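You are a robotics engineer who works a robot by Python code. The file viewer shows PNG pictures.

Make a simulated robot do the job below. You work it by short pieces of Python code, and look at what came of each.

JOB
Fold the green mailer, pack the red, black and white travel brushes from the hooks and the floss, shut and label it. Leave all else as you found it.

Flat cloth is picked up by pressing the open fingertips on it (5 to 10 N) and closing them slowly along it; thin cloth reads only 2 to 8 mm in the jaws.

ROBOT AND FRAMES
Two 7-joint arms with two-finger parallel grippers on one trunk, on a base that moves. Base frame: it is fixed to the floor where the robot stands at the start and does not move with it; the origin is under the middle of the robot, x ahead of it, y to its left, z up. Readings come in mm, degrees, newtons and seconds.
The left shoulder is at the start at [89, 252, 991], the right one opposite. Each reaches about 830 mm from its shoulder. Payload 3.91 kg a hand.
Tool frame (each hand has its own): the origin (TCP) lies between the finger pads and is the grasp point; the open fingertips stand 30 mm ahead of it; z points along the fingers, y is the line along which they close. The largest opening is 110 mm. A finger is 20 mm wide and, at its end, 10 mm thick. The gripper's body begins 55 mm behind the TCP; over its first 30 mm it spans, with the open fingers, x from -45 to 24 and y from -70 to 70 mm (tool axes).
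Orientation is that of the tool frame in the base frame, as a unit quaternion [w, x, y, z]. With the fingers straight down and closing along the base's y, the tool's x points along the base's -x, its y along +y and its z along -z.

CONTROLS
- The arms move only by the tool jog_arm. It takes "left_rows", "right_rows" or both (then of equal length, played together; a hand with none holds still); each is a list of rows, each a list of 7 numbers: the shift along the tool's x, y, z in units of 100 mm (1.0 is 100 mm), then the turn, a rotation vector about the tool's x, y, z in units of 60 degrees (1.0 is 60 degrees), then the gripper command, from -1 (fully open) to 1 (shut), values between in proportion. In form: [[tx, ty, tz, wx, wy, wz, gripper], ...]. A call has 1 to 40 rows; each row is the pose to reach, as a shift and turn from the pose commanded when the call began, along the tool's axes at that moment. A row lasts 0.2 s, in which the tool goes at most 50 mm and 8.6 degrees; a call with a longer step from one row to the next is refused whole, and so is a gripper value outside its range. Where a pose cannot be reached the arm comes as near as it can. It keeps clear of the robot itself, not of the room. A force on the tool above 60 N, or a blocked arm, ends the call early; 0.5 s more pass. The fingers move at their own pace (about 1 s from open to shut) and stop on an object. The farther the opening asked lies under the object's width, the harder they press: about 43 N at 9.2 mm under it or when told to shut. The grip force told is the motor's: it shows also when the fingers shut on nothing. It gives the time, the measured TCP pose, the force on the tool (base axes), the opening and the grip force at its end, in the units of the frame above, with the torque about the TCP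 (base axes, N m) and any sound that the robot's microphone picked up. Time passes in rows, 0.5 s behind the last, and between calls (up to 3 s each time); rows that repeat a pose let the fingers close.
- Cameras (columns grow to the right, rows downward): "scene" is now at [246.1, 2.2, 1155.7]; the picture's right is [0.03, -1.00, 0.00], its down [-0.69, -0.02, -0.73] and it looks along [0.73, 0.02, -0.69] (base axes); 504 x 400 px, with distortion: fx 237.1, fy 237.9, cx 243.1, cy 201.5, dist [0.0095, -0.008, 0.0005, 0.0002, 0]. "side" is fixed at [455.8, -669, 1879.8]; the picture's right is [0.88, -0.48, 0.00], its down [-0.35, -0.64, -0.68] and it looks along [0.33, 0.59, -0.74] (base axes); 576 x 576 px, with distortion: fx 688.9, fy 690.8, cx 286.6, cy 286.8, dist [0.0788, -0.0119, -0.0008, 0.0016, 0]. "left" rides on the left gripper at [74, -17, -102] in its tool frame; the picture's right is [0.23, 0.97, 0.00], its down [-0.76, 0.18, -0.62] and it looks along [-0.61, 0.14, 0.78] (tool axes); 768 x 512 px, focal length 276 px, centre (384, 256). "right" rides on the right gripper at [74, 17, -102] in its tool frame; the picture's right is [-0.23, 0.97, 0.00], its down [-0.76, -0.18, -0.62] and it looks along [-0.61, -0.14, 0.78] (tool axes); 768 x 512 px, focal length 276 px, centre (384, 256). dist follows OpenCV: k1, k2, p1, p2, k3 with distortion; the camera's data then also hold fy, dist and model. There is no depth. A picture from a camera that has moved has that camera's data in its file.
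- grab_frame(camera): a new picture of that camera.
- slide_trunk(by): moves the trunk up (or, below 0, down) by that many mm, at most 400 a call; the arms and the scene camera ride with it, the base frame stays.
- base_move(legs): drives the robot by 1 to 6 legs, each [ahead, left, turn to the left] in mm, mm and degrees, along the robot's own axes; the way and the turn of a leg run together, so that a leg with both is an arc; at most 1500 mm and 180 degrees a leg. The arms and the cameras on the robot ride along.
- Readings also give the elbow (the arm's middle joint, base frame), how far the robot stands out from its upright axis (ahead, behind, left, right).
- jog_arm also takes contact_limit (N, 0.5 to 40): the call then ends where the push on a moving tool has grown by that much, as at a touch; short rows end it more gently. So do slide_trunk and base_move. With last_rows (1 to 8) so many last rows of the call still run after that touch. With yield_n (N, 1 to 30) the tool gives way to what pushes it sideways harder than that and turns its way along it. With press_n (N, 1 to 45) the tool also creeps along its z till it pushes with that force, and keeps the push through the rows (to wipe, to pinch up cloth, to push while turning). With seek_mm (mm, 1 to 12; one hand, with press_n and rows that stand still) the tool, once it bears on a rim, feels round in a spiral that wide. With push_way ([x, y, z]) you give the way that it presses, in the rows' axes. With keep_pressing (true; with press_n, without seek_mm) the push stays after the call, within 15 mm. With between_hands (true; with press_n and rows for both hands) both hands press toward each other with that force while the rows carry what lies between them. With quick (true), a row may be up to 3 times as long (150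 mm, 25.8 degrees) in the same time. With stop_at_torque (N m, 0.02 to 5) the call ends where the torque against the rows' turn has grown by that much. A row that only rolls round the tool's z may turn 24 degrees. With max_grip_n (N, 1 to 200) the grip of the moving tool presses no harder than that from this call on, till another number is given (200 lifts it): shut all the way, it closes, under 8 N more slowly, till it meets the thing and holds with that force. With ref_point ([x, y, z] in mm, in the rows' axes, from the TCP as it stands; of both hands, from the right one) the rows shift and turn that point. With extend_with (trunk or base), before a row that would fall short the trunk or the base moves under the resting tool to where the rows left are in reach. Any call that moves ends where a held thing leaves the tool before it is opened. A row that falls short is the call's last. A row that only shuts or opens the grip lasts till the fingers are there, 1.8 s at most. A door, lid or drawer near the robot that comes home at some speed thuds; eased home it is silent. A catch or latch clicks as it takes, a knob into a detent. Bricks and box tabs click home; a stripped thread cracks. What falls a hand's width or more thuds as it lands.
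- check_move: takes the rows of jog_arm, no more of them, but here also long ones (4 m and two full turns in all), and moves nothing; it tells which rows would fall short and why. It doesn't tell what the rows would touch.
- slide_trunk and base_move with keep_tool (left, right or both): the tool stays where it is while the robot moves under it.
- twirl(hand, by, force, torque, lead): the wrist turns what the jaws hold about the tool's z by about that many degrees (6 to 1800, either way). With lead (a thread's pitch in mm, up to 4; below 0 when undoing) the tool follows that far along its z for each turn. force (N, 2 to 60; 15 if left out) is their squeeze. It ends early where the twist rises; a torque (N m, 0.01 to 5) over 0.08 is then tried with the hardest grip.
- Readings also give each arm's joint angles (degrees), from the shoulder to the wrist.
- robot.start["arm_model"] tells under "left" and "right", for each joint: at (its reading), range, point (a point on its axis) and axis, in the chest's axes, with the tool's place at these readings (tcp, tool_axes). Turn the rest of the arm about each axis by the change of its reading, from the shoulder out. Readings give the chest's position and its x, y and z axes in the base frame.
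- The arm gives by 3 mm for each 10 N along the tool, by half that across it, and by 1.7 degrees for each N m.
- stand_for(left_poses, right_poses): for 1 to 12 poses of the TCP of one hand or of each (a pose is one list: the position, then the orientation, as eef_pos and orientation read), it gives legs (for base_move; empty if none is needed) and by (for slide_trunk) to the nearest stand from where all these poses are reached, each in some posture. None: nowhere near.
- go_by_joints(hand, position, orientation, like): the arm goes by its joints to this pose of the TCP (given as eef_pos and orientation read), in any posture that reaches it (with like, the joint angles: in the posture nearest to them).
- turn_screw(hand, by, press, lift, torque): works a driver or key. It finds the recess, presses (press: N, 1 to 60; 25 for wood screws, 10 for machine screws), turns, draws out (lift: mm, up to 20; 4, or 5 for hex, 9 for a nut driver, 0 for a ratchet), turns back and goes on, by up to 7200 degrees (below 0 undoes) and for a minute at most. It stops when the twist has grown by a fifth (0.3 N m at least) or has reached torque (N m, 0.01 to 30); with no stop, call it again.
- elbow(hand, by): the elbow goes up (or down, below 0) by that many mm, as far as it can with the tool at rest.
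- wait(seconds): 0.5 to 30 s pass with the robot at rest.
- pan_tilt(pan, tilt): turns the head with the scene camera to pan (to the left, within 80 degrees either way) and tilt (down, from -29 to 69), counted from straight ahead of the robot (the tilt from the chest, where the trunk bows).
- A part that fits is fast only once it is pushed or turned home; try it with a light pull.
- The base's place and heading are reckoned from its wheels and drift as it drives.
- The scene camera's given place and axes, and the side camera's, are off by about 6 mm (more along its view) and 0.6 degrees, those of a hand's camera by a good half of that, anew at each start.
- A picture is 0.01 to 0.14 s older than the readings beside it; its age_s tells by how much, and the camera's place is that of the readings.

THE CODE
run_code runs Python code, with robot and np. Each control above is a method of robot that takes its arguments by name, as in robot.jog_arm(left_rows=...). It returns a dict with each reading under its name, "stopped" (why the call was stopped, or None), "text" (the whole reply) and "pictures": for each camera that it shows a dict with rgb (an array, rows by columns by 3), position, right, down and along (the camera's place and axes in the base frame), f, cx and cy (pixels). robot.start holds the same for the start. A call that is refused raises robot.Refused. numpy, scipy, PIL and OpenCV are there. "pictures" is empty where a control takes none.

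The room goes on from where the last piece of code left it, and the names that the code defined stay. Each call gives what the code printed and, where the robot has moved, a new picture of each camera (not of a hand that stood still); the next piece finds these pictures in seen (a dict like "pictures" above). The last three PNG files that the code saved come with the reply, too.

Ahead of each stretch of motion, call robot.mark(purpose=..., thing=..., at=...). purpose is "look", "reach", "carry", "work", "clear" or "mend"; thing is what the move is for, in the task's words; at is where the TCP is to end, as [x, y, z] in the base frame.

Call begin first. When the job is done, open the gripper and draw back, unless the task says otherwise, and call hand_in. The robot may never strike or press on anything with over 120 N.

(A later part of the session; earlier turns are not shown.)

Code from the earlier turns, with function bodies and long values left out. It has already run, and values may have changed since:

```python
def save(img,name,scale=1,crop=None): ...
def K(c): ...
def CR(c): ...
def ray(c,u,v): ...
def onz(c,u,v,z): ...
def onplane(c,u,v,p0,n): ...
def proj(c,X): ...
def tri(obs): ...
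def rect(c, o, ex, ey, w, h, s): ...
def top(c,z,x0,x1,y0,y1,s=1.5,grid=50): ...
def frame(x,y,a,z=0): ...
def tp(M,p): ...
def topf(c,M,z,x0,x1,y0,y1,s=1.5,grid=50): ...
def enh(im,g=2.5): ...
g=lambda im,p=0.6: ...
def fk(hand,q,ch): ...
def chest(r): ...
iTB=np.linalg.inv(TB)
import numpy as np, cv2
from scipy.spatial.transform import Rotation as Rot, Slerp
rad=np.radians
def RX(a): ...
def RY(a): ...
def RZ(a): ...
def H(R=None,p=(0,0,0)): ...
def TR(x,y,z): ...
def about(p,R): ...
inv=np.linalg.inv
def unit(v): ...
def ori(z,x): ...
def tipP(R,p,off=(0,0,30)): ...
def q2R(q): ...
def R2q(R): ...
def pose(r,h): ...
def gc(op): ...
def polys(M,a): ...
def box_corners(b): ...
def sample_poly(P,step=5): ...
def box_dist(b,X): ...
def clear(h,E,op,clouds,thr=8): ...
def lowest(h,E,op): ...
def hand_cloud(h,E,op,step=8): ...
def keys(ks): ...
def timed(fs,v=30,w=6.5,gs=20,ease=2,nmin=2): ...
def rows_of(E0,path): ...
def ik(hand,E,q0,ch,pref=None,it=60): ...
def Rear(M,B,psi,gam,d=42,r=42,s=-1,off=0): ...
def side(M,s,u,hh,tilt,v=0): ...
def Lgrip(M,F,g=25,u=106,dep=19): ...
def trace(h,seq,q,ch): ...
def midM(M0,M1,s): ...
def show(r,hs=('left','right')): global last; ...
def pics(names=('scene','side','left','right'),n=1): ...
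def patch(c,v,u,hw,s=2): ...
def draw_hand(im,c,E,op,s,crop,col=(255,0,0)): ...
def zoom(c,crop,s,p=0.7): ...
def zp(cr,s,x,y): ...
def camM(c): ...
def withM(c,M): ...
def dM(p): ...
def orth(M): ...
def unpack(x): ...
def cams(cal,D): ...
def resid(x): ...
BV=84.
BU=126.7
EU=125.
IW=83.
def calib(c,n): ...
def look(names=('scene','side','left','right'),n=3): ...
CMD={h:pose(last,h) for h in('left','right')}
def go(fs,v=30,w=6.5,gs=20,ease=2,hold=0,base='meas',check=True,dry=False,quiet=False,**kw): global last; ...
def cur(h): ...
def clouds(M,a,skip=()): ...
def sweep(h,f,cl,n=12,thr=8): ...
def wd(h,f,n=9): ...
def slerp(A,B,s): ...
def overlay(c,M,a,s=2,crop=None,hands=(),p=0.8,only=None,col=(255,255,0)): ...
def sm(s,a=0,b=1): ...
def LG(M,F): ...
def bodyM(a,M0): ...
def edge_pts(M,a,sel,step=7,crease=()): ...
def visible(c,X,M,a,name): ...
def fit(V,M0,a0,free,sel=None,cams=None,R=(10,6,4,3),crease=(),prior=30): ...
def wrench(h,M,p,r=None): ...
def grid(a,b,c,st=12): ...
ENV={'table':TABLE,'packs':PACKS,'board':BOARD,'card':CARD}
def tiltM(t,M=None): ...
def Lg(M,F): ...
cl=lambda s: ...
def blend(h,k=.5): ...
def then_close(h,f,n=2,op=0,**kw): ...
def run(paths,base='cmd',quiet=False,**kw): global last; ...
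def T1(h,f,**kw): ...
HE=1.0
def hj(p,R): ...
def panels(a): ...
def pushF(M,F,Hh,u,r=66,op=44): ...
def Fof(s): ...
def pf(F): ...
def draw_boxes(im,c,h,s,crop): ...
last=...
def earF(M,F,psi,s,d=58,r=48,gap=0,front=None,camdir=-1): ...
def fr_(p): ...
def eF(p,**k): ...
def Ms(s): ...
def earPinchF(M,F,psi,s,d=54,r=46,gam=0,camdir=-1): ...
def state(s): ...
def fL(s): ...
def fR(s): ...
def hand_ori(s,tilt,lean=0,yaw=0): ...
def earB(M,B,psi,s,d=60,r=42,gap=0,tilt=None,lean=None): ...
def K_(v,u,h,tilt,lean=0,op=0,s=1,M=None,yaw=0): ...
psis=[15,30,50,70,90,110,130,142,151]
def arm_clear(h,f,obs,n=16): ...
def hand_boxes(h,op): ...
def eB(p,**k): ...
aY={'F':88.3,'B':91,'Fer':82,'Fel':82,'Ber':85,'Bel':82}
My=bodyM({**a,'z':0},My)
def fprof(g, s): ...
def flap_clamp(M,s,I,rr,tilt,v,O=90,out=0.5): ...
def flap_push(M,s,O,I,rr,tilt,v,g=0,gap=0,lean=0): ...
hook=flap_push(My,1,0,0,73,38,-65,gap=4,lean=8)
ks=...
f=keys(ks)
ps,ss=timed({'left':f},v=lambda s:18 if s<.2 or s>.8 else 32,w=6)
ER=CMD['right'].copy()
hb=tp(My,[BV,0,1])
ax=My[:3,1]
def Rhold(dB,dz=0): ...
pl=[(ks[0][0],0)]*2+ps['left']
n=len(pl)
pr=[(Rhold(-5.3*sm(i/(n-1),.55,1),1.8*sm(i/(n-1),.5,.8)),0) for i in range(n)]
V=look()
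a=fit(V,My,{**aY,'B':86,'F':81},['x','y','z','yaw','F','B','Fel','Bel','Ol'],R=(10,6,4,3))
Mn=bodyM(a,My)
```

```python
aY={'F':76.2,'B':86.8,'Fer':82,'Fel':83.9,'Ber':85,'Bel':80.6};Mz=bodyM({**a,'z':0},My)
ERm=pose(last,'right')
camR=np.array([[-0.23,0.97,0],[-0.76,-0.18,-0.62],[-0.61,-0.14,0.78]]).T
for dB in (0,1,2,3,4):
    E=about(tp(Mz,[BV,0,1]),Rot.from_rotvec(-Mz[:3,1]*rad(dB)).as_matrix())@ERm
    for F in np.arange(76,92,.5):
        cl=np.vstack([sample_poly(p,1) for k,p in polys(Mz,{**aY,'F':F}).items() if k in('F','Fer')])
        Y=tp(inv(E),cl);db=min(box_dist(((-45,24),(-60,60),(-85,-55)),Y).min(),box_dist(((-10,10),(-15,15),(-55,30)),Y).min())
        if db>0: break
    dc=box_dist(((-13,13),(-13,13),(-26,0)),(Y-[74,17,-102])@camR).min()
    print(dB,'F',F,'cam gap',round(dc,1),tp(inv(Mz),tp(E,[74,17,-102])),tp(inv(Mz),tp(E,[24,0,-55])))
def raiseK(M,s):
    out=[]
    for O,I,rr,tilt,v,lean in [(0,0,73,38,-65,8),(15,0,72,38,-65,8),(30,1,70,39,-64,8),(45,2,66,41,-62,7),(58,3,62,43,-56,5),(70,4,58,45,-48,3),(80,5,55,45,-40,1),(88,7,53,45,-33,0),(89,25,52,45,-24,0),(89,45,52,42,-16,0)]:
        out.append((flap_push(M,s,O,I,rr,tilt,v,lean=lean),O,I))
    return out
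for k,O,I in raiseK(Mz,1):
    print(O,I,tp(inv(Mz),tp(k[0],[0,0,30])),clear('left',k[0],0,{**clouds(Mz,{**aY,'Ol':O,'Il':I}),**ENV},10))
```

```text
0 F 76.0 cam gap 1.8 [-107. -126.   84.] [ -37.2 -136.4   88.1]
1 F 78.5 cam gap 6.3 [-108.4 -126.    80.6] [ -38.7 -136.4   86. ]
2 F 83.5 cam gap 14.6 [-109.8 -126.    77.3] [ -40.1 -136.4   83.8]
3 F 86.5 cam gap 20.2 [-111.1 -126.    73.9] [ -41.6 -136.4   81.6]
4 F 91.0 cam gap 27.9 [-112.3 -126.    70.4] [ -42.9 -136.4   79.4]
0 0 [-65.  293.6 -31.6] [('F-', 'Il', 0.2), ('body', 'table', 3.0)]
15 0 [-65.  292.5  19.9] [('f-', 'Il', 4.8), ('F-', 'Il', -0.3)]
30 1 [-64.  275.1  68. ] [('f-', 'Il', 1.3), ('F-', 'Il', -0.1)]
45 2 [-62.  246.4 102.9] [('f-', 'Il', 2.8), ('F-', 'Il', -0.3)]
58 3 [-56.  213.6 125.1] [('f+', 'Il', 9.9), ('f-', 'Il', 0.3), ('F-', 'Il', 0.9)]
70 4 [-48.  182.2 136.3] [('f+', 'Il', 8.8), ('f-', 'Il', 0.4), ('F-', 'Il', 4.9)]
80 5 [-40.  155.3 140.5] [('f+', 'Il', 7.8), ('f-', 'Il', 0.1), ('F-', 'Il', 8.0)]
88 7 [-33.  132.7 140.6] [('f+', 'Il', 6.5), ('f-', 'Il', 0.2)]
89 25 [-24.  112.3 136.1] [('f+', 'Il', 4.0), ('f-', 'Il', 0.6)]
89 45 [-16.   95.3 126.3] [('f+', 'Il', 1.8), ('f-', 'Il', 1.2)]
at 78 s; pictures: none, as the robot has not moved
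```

```python
blend('left',.5)
RK=raiseK(Mz,1)
f=keys([(CMD['left'],0)]+[k for k,O,I in RK[1:5]])
robot.mark(purpose='work',thing='left side wall of the green mailer',at=flap_clamp(Mz,1,180,52,0,0)[0][:3,3].tolist())
go({'left':f},v=22,w=6);
V=look()
a=fit(V,Mz,{**aY,'Ol':58,'Il':3},['x','y','z','yaw','roll','F','B','Fel','Bel','Ol','Il'],R=(12,8,6,4,3))
Mn=bodyM(a,Mz);print(tp(iTB,Mn[:3,3]),np.degrees(np.arctan2(*(iTB@Mn)[[1,0],0])))
save(overlay(V['side'],Mn,a,4,(60,200,280,420),hands=['left']),'c.png');save(overlay(V['scene'],Mn,a,4,(20,80,380,320),hands=['left']),'b.png')
```

```text
left 11 rows; off target (tool) [ 0.3 -1.2 -0.8] [-0.1 -0.2  0.1] q [ 125.   70.  -76.  105.  -54.   74. -148.]
   time: 80.5
   left_eef_pos: [633.8, 321.5, 928.9]
   left_orientation: [-0.004, 0.134, 0.92, -0.368]
   left_wrist_force: [-0.5, 1.0, 0.0]
   left_torque: [0.0, 0.01, -0.03]
   left_finger_gap: 0.0
   left_finger_force: 31.4
{'x': '3.8±0.2', 'y': '1.2±0.2', 'z': '-1.6±0.2', 'yaw': '-1.7±0.0', 'roll': '-0.5±0.1', 'F': '78.3±0.2', 'B': '86.5±0.1', 'Fel': '81.1±0.4', 'Bel': '89.0±0.5', 'Ol': '53.5±0.4', 'Il': '17.7±0.8'} {'scene': 229, 'side': 309, 'left': 163, 'right': 48} inl 0.9
[594.3 238.3 779. ] -1.7050988229588744
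at 80 s; pictures: scene, left, side, c.png, b.png
```

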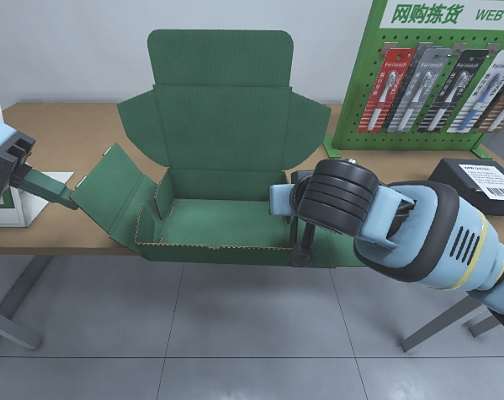

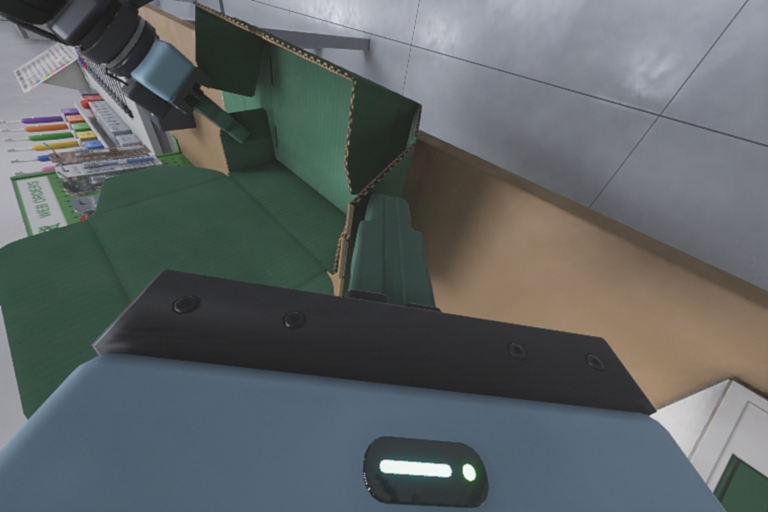

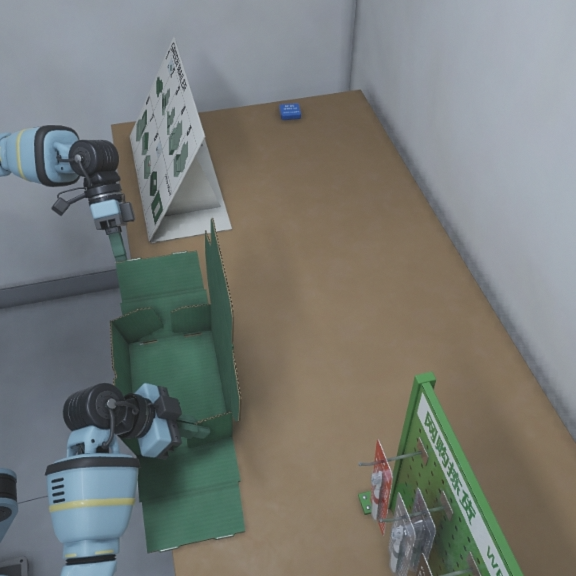

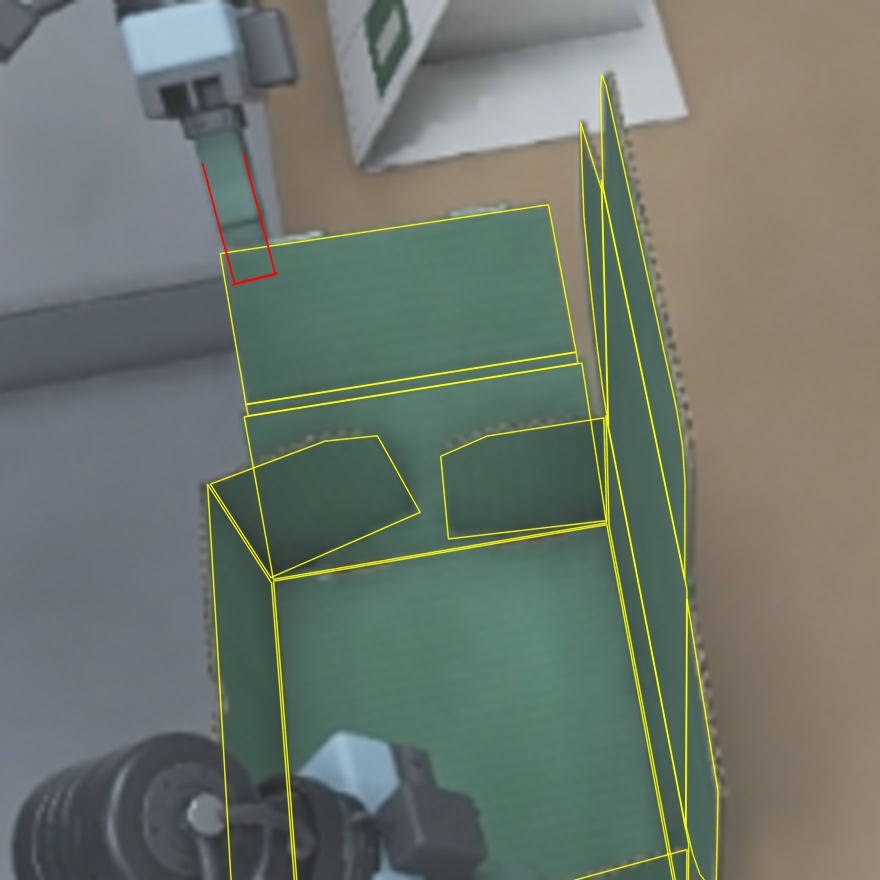

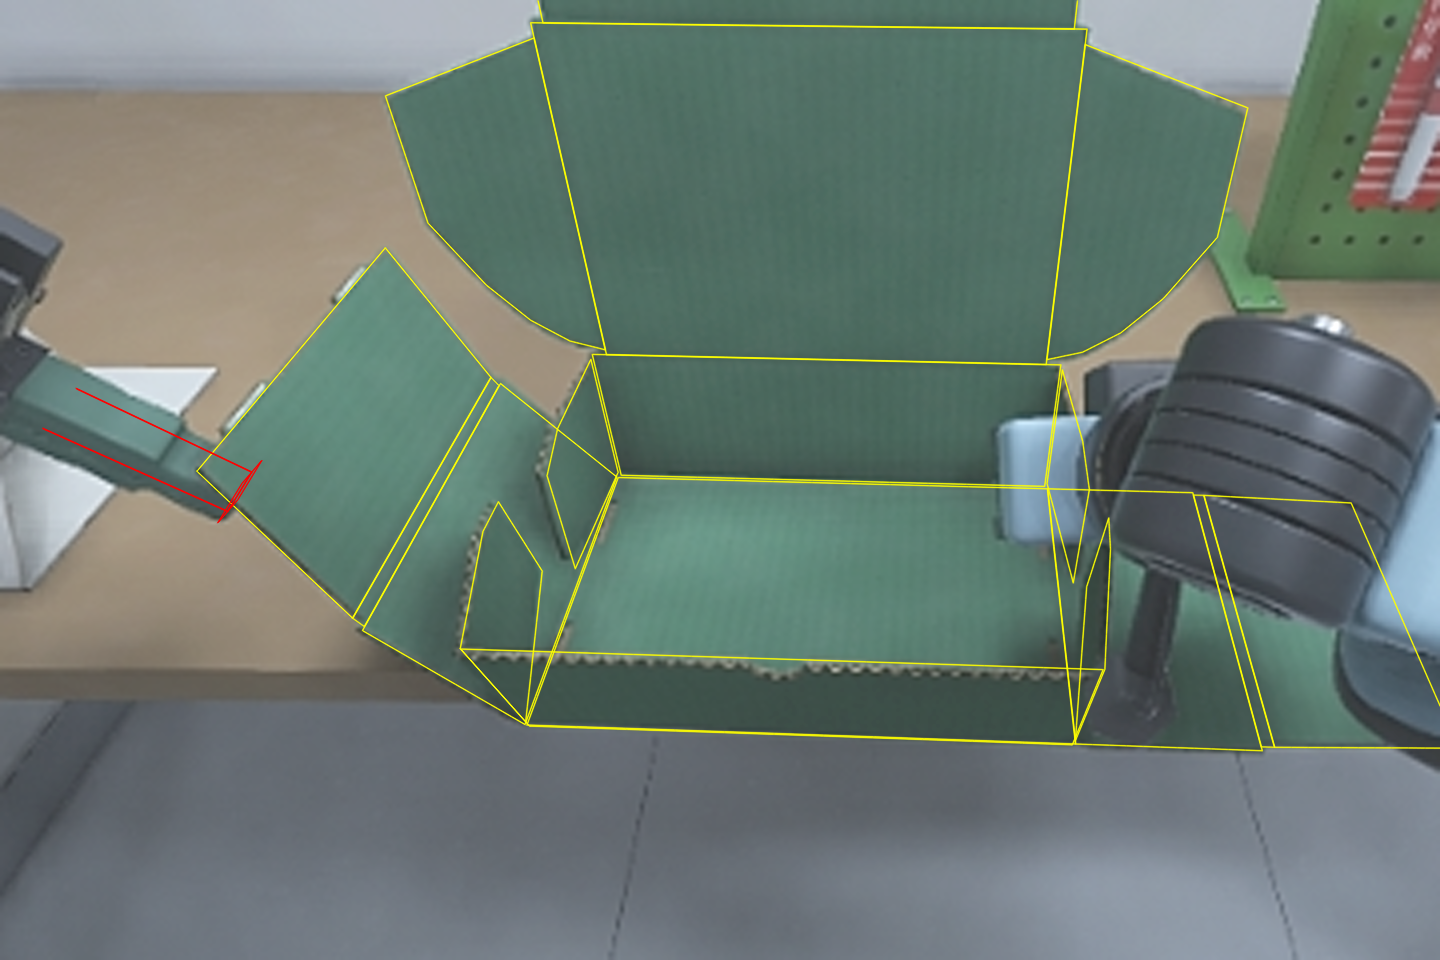

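```python
aZ=a;Mz=bodyM({**a,'z':0,'roll':0},Mz)
blend('left',.5)
print(tp(inv(Mz),tp(CMD['left'],[0,0,30])))
VV=-65
def rollK(M,s,v):
    return [flap_push(M,s,64,20,60,43,v,lean=4),flap_push(M,s,76,22,57,43,v,lean=2),flap_push(M,s,87,26,54,38,v),flap_push(M,s,89,40,53,28,v,g=22),flap_clamp(M,s,55,53,19,v,O=89,out=6)]
ks=[(CMD['left'],0)]+rollK(Mz,1,VV)
for k in ks: print(tp(inv(Mz),tp(k[0],[0,-k[1]/2,30])),round(k[1]),end=' | ')
f=keys(ks)
pl=T1('left',f,v=15,w=4,gs=16);n=len(pl)
ER=CMD['right'].copy();hb=tp(Mz,[BV,-EU,1]);ax=Mz[:3,1]
pr=[(Rhold(3.0*sm(i/(n-1),0,.4),0),0) for i in range(n)]
pl+=[pl[-1]]*2;pr+=[pr[-1]]*2
run({'left':pl,'right':pr});
V=look()
a=fit(V,Mz,{**aY,'Ol':88,'Il':58,'Fel':90,'Bel':90,'F':85,'B':89.3},['x','y','z','yaw','roll','F','B','Ol','Il'],R=(10,8,6,4,3))
Mn=bodyM(a,Mz);print(tp(iTB,Mn[:3,3]),np.degrees(np.arctan2(*(iTB@Mn)[[1,0],0])))
save(overlay(V['left'],Mn,a,1.5,hands=['left']),'a.png');save(overlay(V['side'],Mn,a,4,(60,200,280,420),hands=['left']),'c.png');save(overlay(V['scene'],Mn,a,4,(20,80,380,320),hands=['left']),'b.png')
```

```text
[-66.1 210.4 125.8]
[-66.1 210.4 125.8] 0 | [-65.  180.2 138. ] 0 | [-65.  147.2 142.1] 0 | [-65.  116.1 138.8] 0 | [-65.   99.8 131.6] 22 | [-65.   84.  123.4] 54 | left 16 rows; off target (tool) [-0.1 -1.1 -1.8] [ 0.1 -0.1  0. ] q [ 138.   47.  -86.  106.  -68.   84. -121.]
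right 16 rows; off target (tool) [-2.3 -1.3 -0.3] [-0.1  0.1  0.4] q [ 99.  27. -63. 119.  26. -95.  65.]
   time: 83.8
   left_eef_pos: [606.3, 213.0, 925.6]
   left_orientation: [-0.023, 0.14, 0.976, -0.164]
   left_wrist_force: [0.0, -0.4, 2.3]
   left_mean force: [0.49, 0.94, 3.41]
   left_torque: [-0.14, 0.04, 0.04]
   left_finger_gap: 54.2
   left_finger_force: 0.6
   right_eef_pos: [612.6, -50.5, 848.8]
   right_orientation: [0.416, 0.071, 0.906, -0.031]
   right_wrist_force: [1.8, -0.7, 9.2]
   right_mean force: [1.62, -1.17, 8.52]
   right_torque: [0.18, 0.4, 0.09]
   right_finger_gap: 1.9
   right_finger_force: 42.6
{'x': '-2.6±0.2', 'y': '1.1±0.3', 'z': '1.2±0.2', 'yaw': '0.5±0.1', 'roll': '-0.0±0.1', 'F': '89.4±0.5', 'B': '88.9±0.1', 'Ol': '88.6±0.4', 'Il': '59.0±0.8'} {'scene': 145, 'side': 248, 'left': 63, 'right': 21} inl 0.88
[591.8 239.5 781.8] -1.218530806183019
at 84 s; pictures: scene, right, left, side, a.png, c.png, b.png
```

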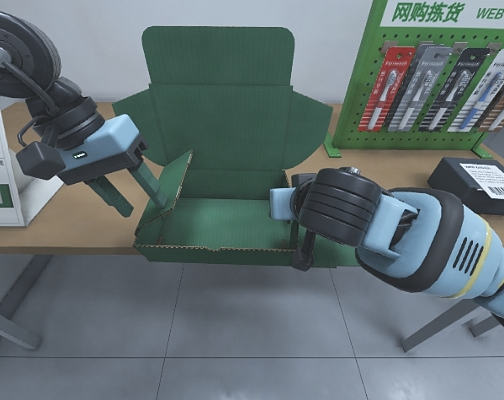

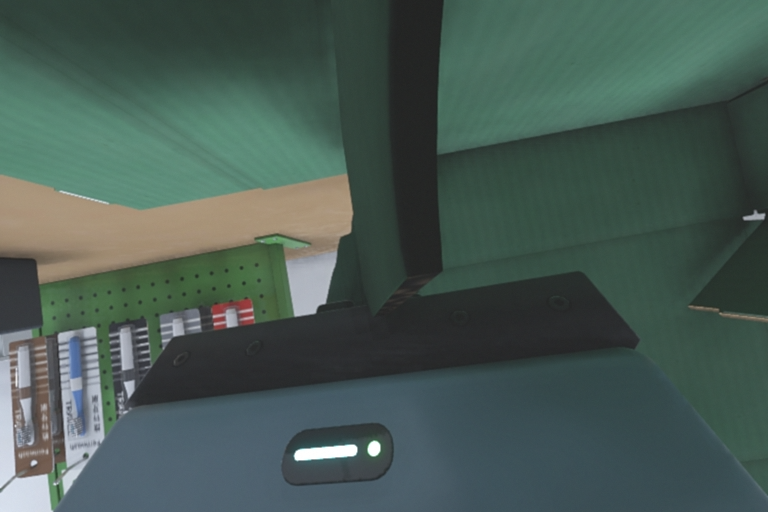

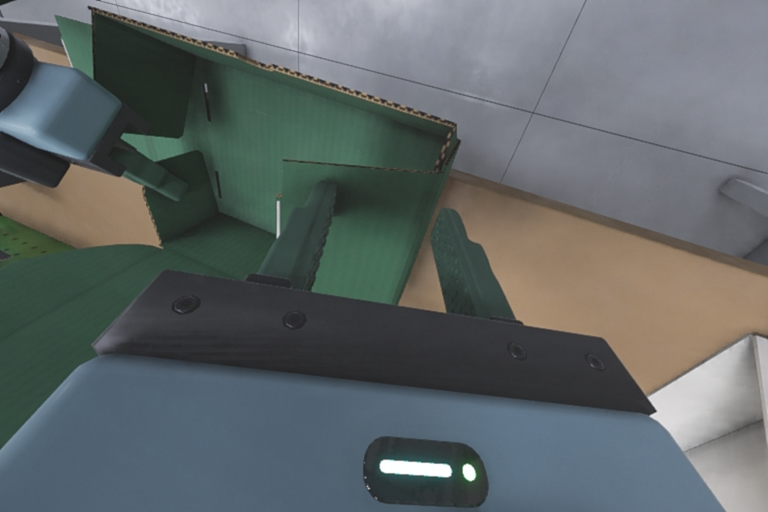

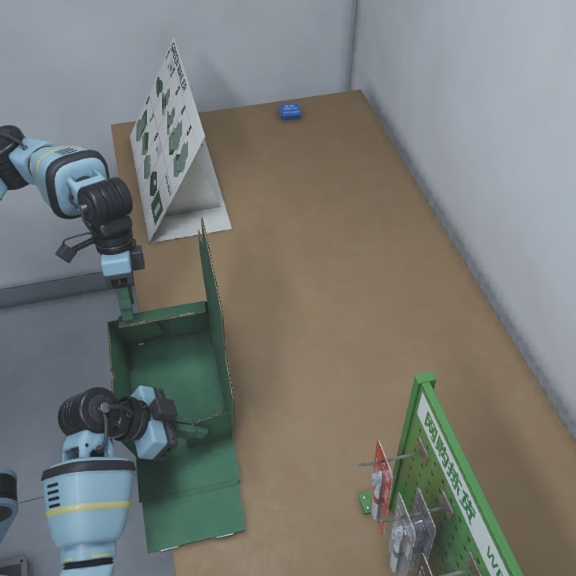

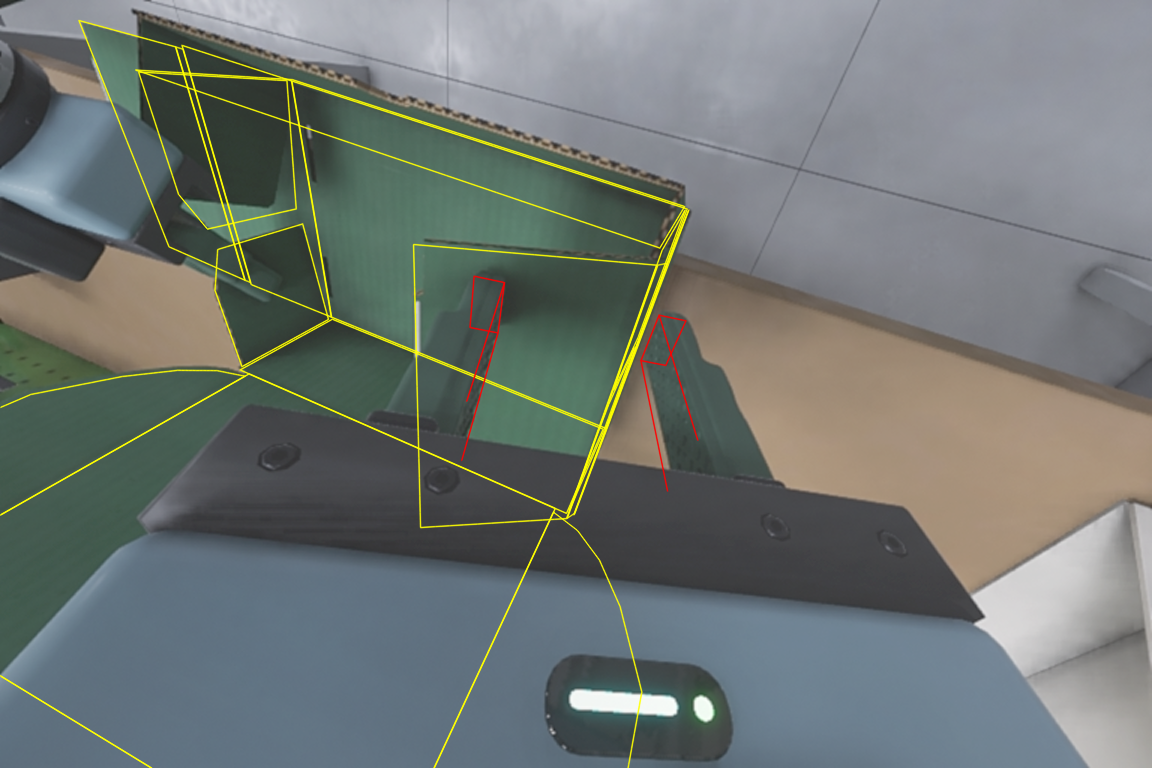

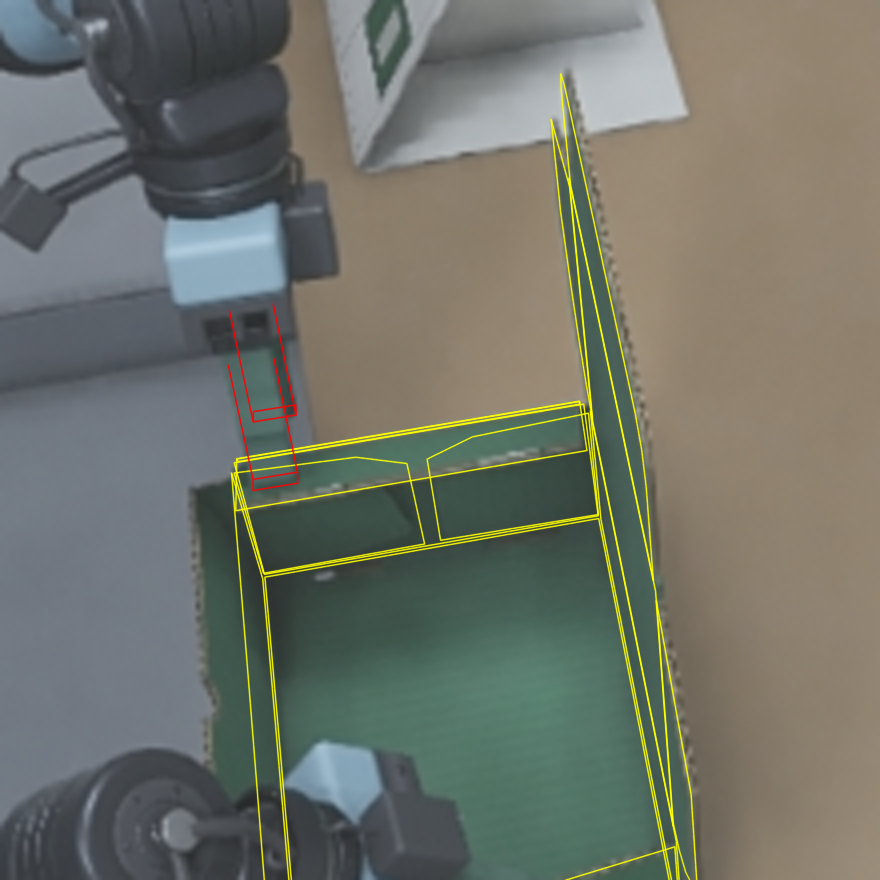

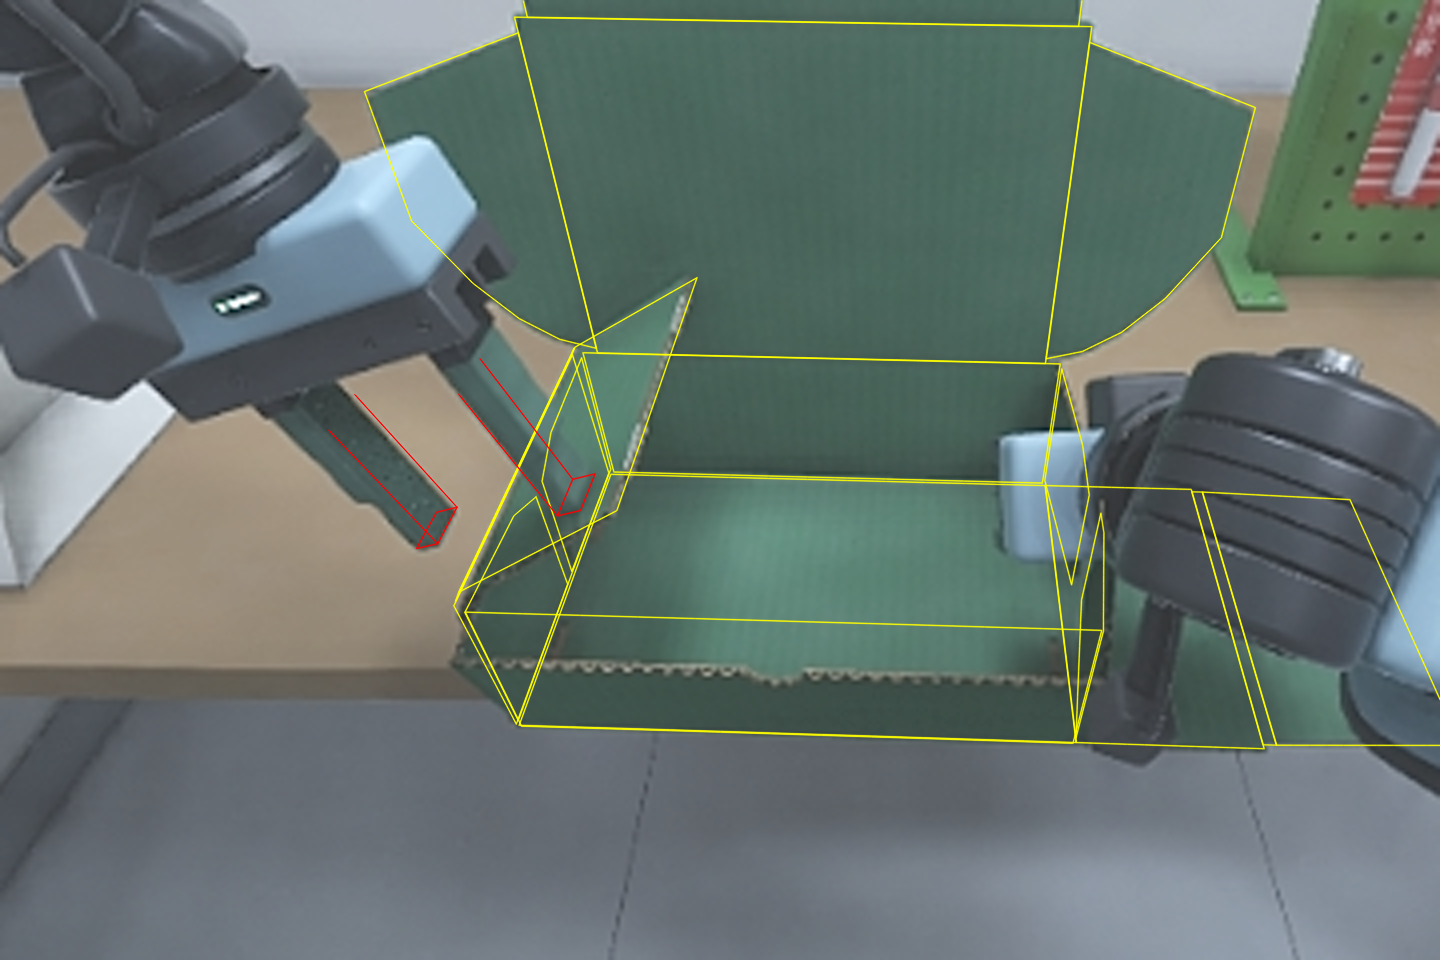

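```python
import inspect
V=look()
print(V.keys(), V['scene'].keys())
save(V['left']['rgb'],'a.png',2)
save(V['right']['rgb'],'b.png',2)
save(V['scene']['rgb'],'c.png',3)
```

```text
dict_keys(['scene', 'side', 'left', 'right']) dict_keys(['position', 'right', 'down', 'along', 'f', 'cx', 'cy', 'fy', 'dist', 'model', 'age_s', 'rgb'])
at 84 s; pictures: a.png, b.png, c.png
```

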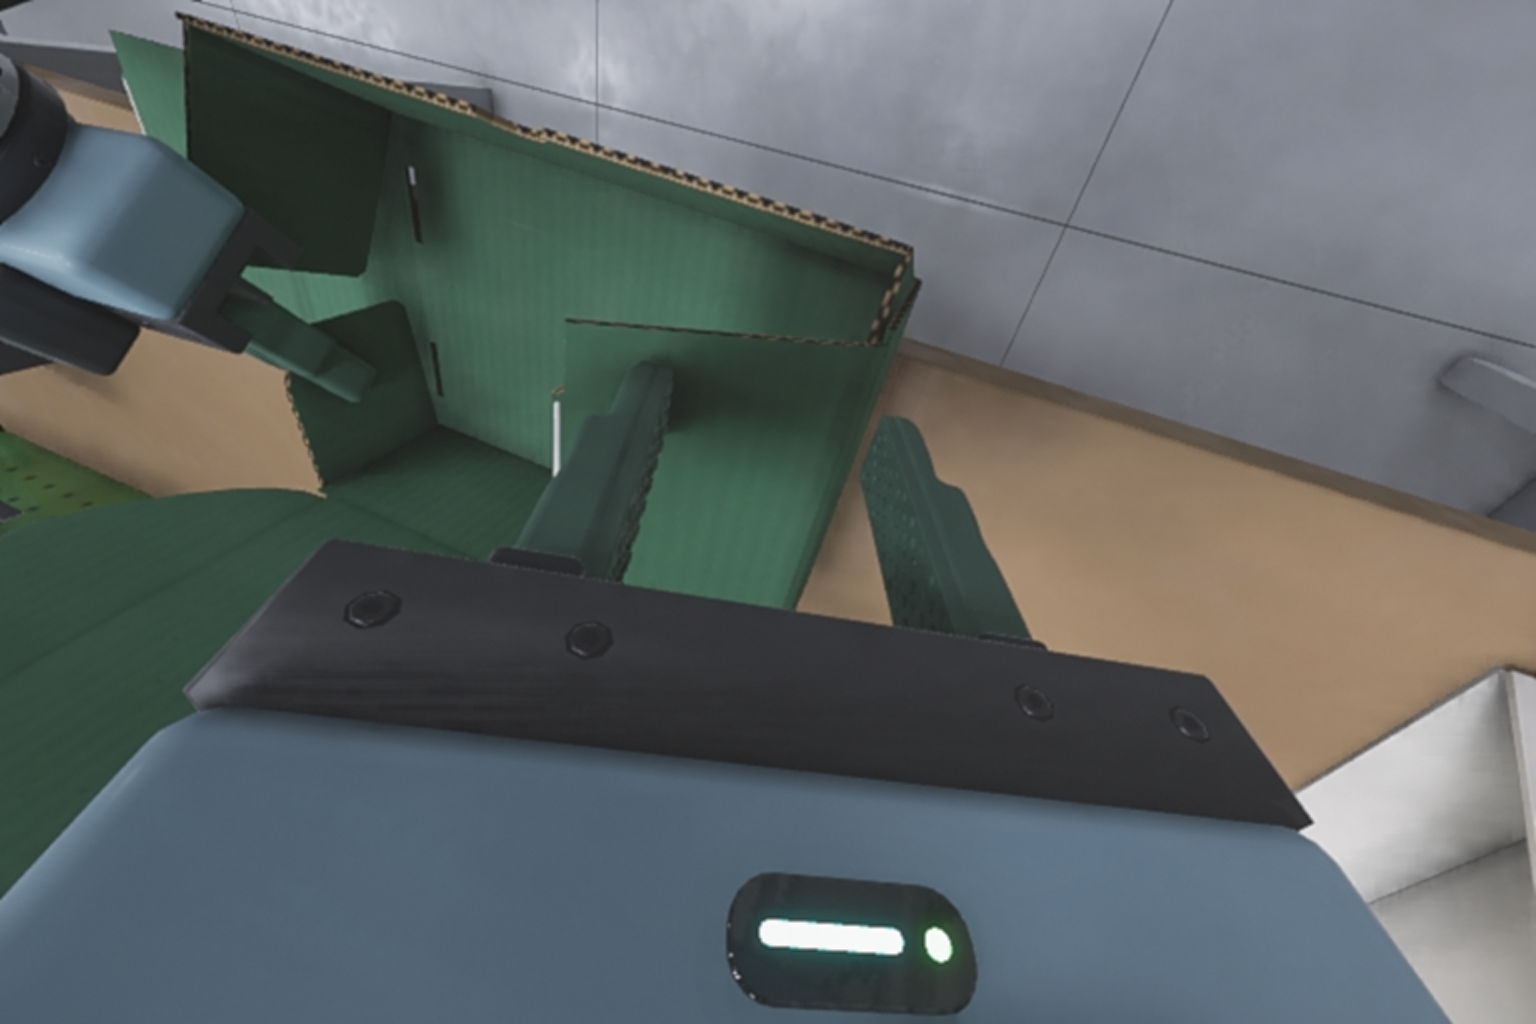

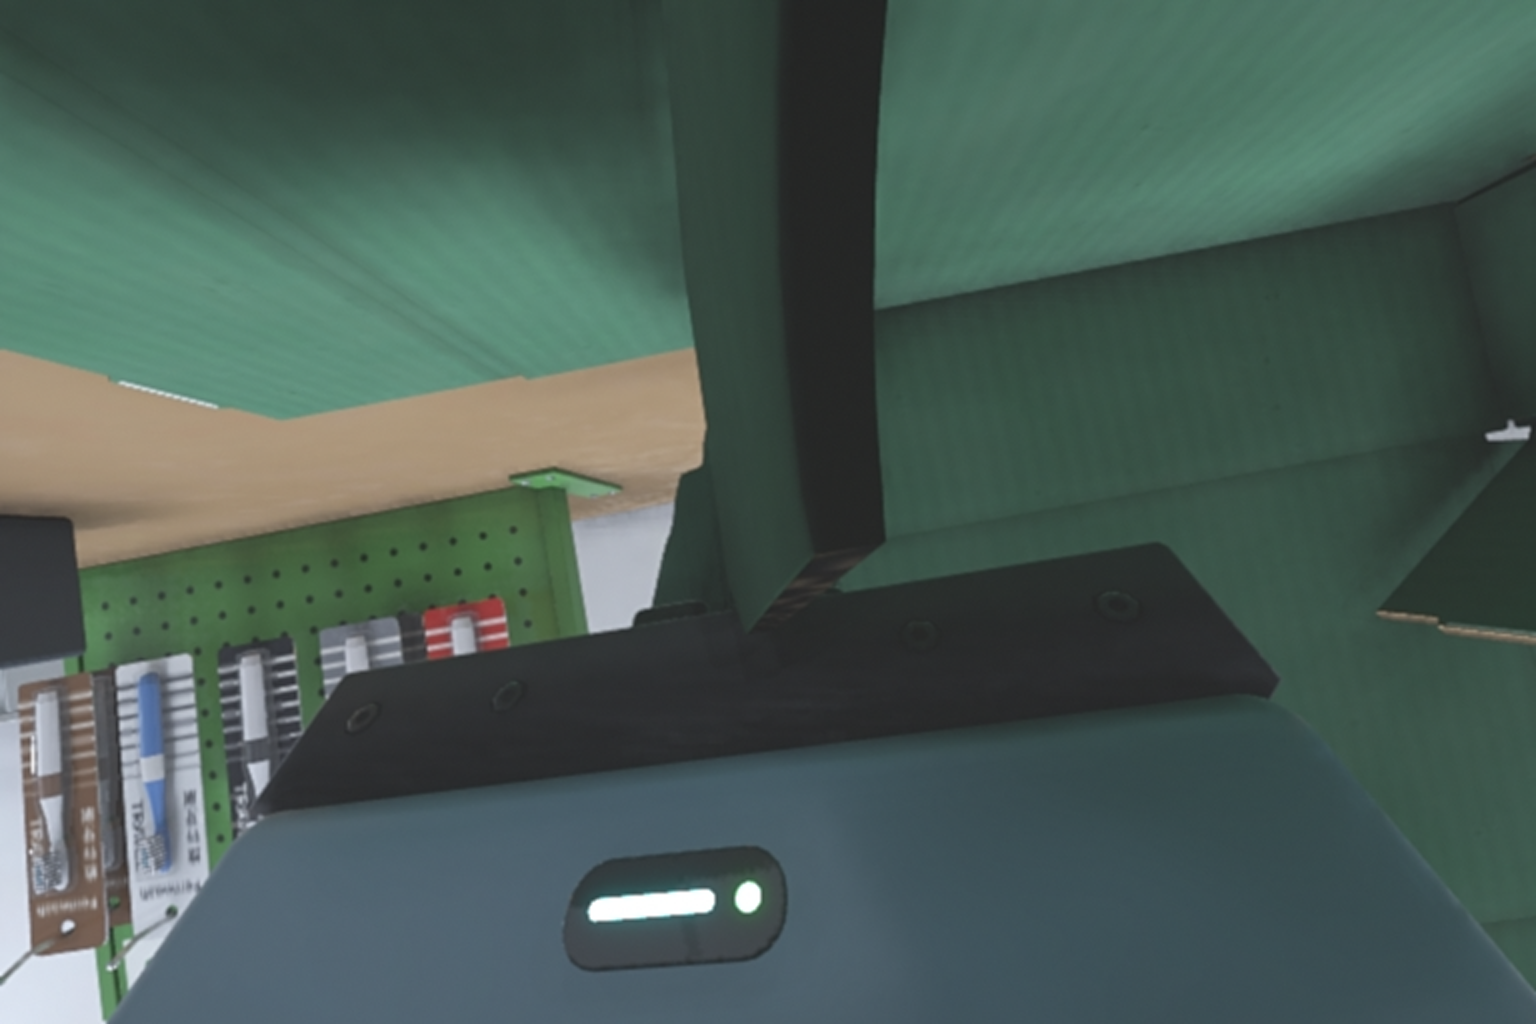

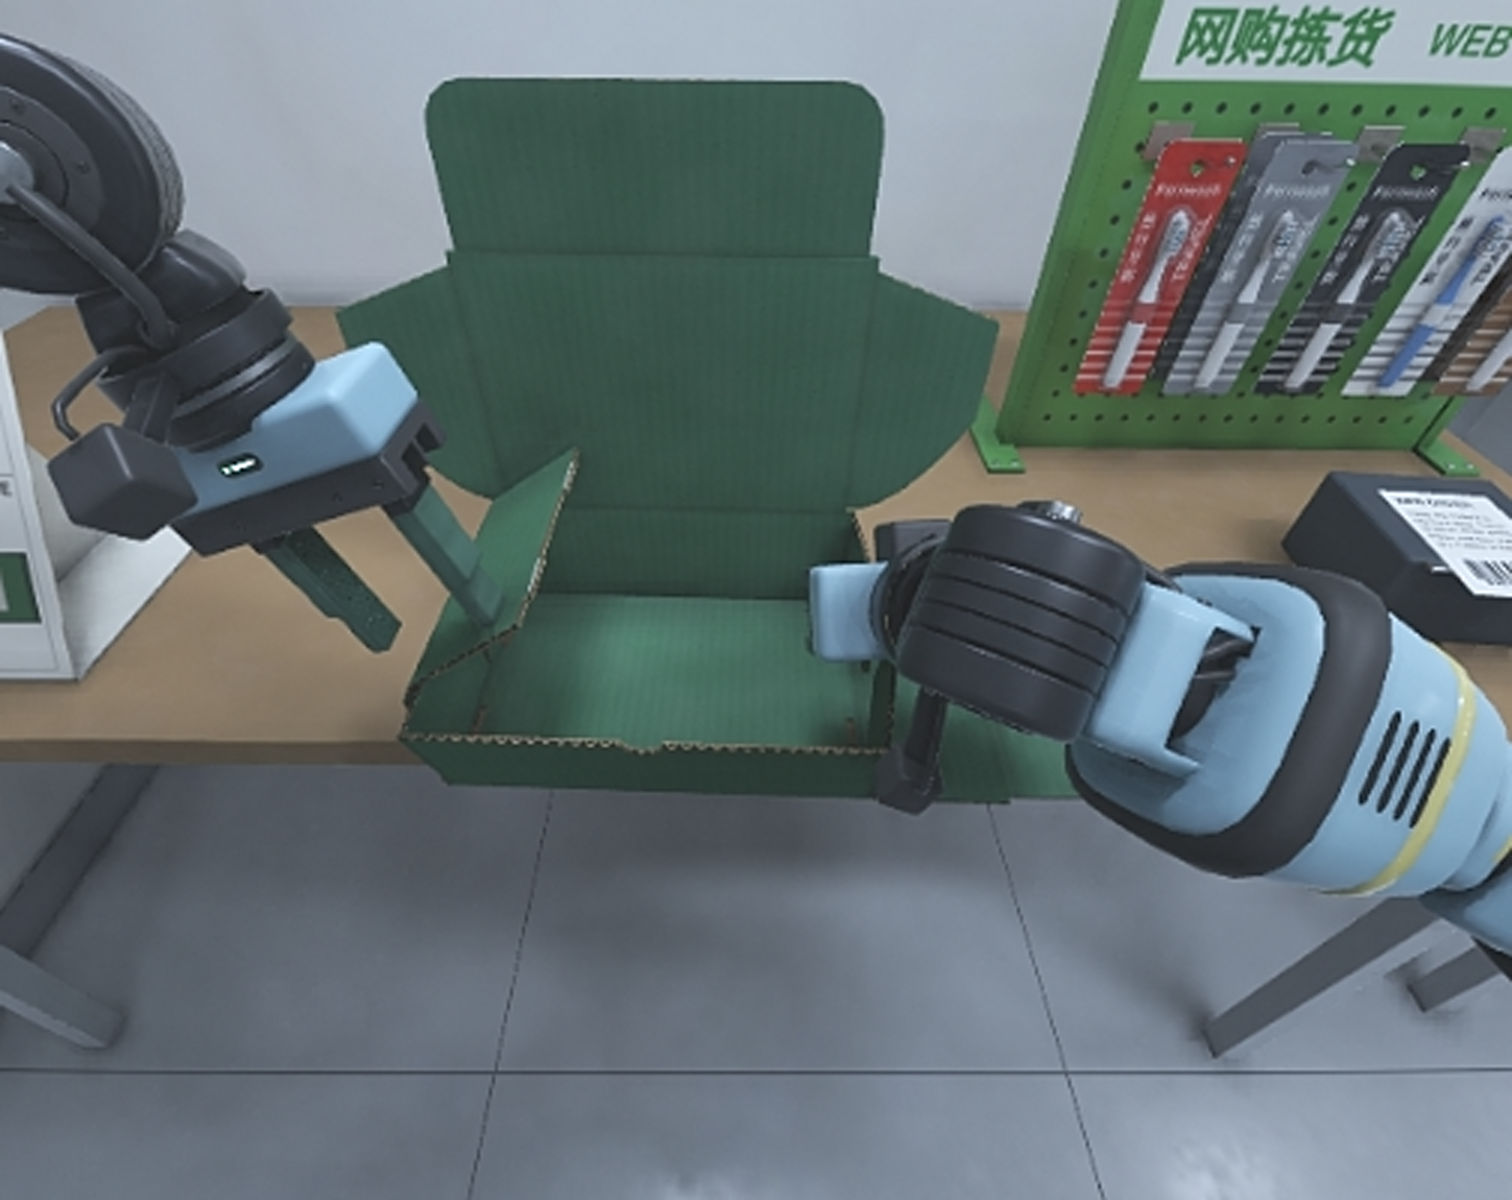

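```python
print(hand_boxes('left',50))
print(hand_boxes('right',0))
show(last)
print(last.keys())
a0={'F':76,'B':89,'Fel':86,'Fer':83,'Bel':86,'Ber':87,'Ol':88.6,'Il':59}
a1=fit(V,Mn,a0,['x','y','yaw','F','B','Ol','Il','Fer','Ber'])
save(overlay(V['left'],bodyM(a1,Mn),a1,2,hands=('left','right')),'a.png')
save(overlay(V['side'],bodyM(a1,Mn),a1,5,crop=(60,250,330,480),hands=()),'b.png')
save(V['side']['rgb'],'c.png',2)
```

```text
{'f+': ((-10, 10), (25.0, 35.0), (13, 30)), 'f-': ((-10, 10), (-35.0, -25.0), (13, 30)), 'F+': ((-10, 10), (25.0, 39.0), (-38, 13)), 'F-': ((-10, 10), (-39.0, -25.0), (-38, 13)), 'c+': ((-12, 12), (25.0, 40.0), (-55, -38)), 'c-': ((-12, 12), (-40.0, -25.0), (-55, -38)), 'body': ((-23, 23), (-60, 60), (-98, -55)), 'conn': ((-45, -23), (-18, 18), (-100, -56)), 'fl': ((-36, 36), (-36, 36), (-150, -98)), 'cam': ((64, 100), (-36, -2), (-130, -94)), 'br': ((30, 70), (-25, -5), (-132, -112)), 'wr': ((-40, 40), (-40, 40), (-215, -150))}
{'f+': ((-10, 10), (0.0, 10.0), (13, 30)), 'f-': ((-10, 10), (-10.0, -0.0), (13, 30)), 'F+': ((-10, 10), (0.0, 14.0), (-38, 13)), 'F-': ((-10, 10), (-14.0, -0.0), (-38, 13)), 'c+': ((-12, 12), (0.0, 15.0), (-55, -38)), 'c-': ((-12, 12), (-15.0, -0.0), (-55, -38)), 'body': ((-23, 23), (-60, 60), (-98, -55)), 'conn': ((-45, -23), (-18, 18), (-100, -56)), 'fl': ((-36, 36), (-36, 36), (-150, -98)), 'cam': ((64, 100), (2, 36), (-130, -94)), 'br': ((30, 70), (5, 25), (-132, -112)), 'wr': ((-40, 40), (-40, 40), (-215, -150))}
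   time: 83.8
   left_eef_pos: [606.3, 213.0, 925.6]
   left_orientation: [-0.023, 0.14, 0.976, -0.164]
   left_wrist_force: [0.0, -0.4, 2.3]
   left_mean force: [0.49, 0.94, 3.41]
   left_torque: [-0.14, 0.04, 0.04]
   left_finger_gap: 54.2
   left_finger_force: 0.6
   right_eef_pos: [612.6, -50.5, 848.8]
   right_orientation: [0.416, 0.071, 0.906, -0.031]
   right_wrist_force: [1.8, -0.7, 9.2]
   right_mean force: [1.62, -1.17, 8.52]
   right_torque: [0.18, 0.4, 0.09]
   right_finger_gap: 1.9
   right_finger_force: 42.6
dict_keys(['stopped', 'text', 'time', 'left_eef_pos', 'left_orientation', 'left_wrist_force', 'left_mean force', 'left_torque', 'left_finger_gap', 'left_finger_force', 'left_joint angles', 'left_elbow', 'right_eef_pos', 'right_orientation', 'right_wrist_force', 'right_mean force', 'right_torque', 'right_finger_gap', 'right_finger_force', 'right_joint angles', 'right_elbow', "left joints allow a turn about the tool's z of", "right joints allow a turn about the tool's z of", 'trunk travel left (down, up)', 'robot x, y, heading', 'stands out', 'chest position', 'chest axes', 'head pan, tilt', 'pictures'])
{'x': '0.1±0.2', 'y': '0.2±0.2', 'yaw': '-0.0±0.1', 'F': '73.2±0.2', 'B': '89.0±0.1', 'Ol': '88.4±0.5', 'Il': '59.6±1.0', 'Fer': '81.5±0.5', 'Ber': '83.2±0.7'} {'scene': 164, 'side': 244, 'left': 99, 'right': 17} inl 0.89
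at 84 s; pictures: a.png, b.png, c.png
```

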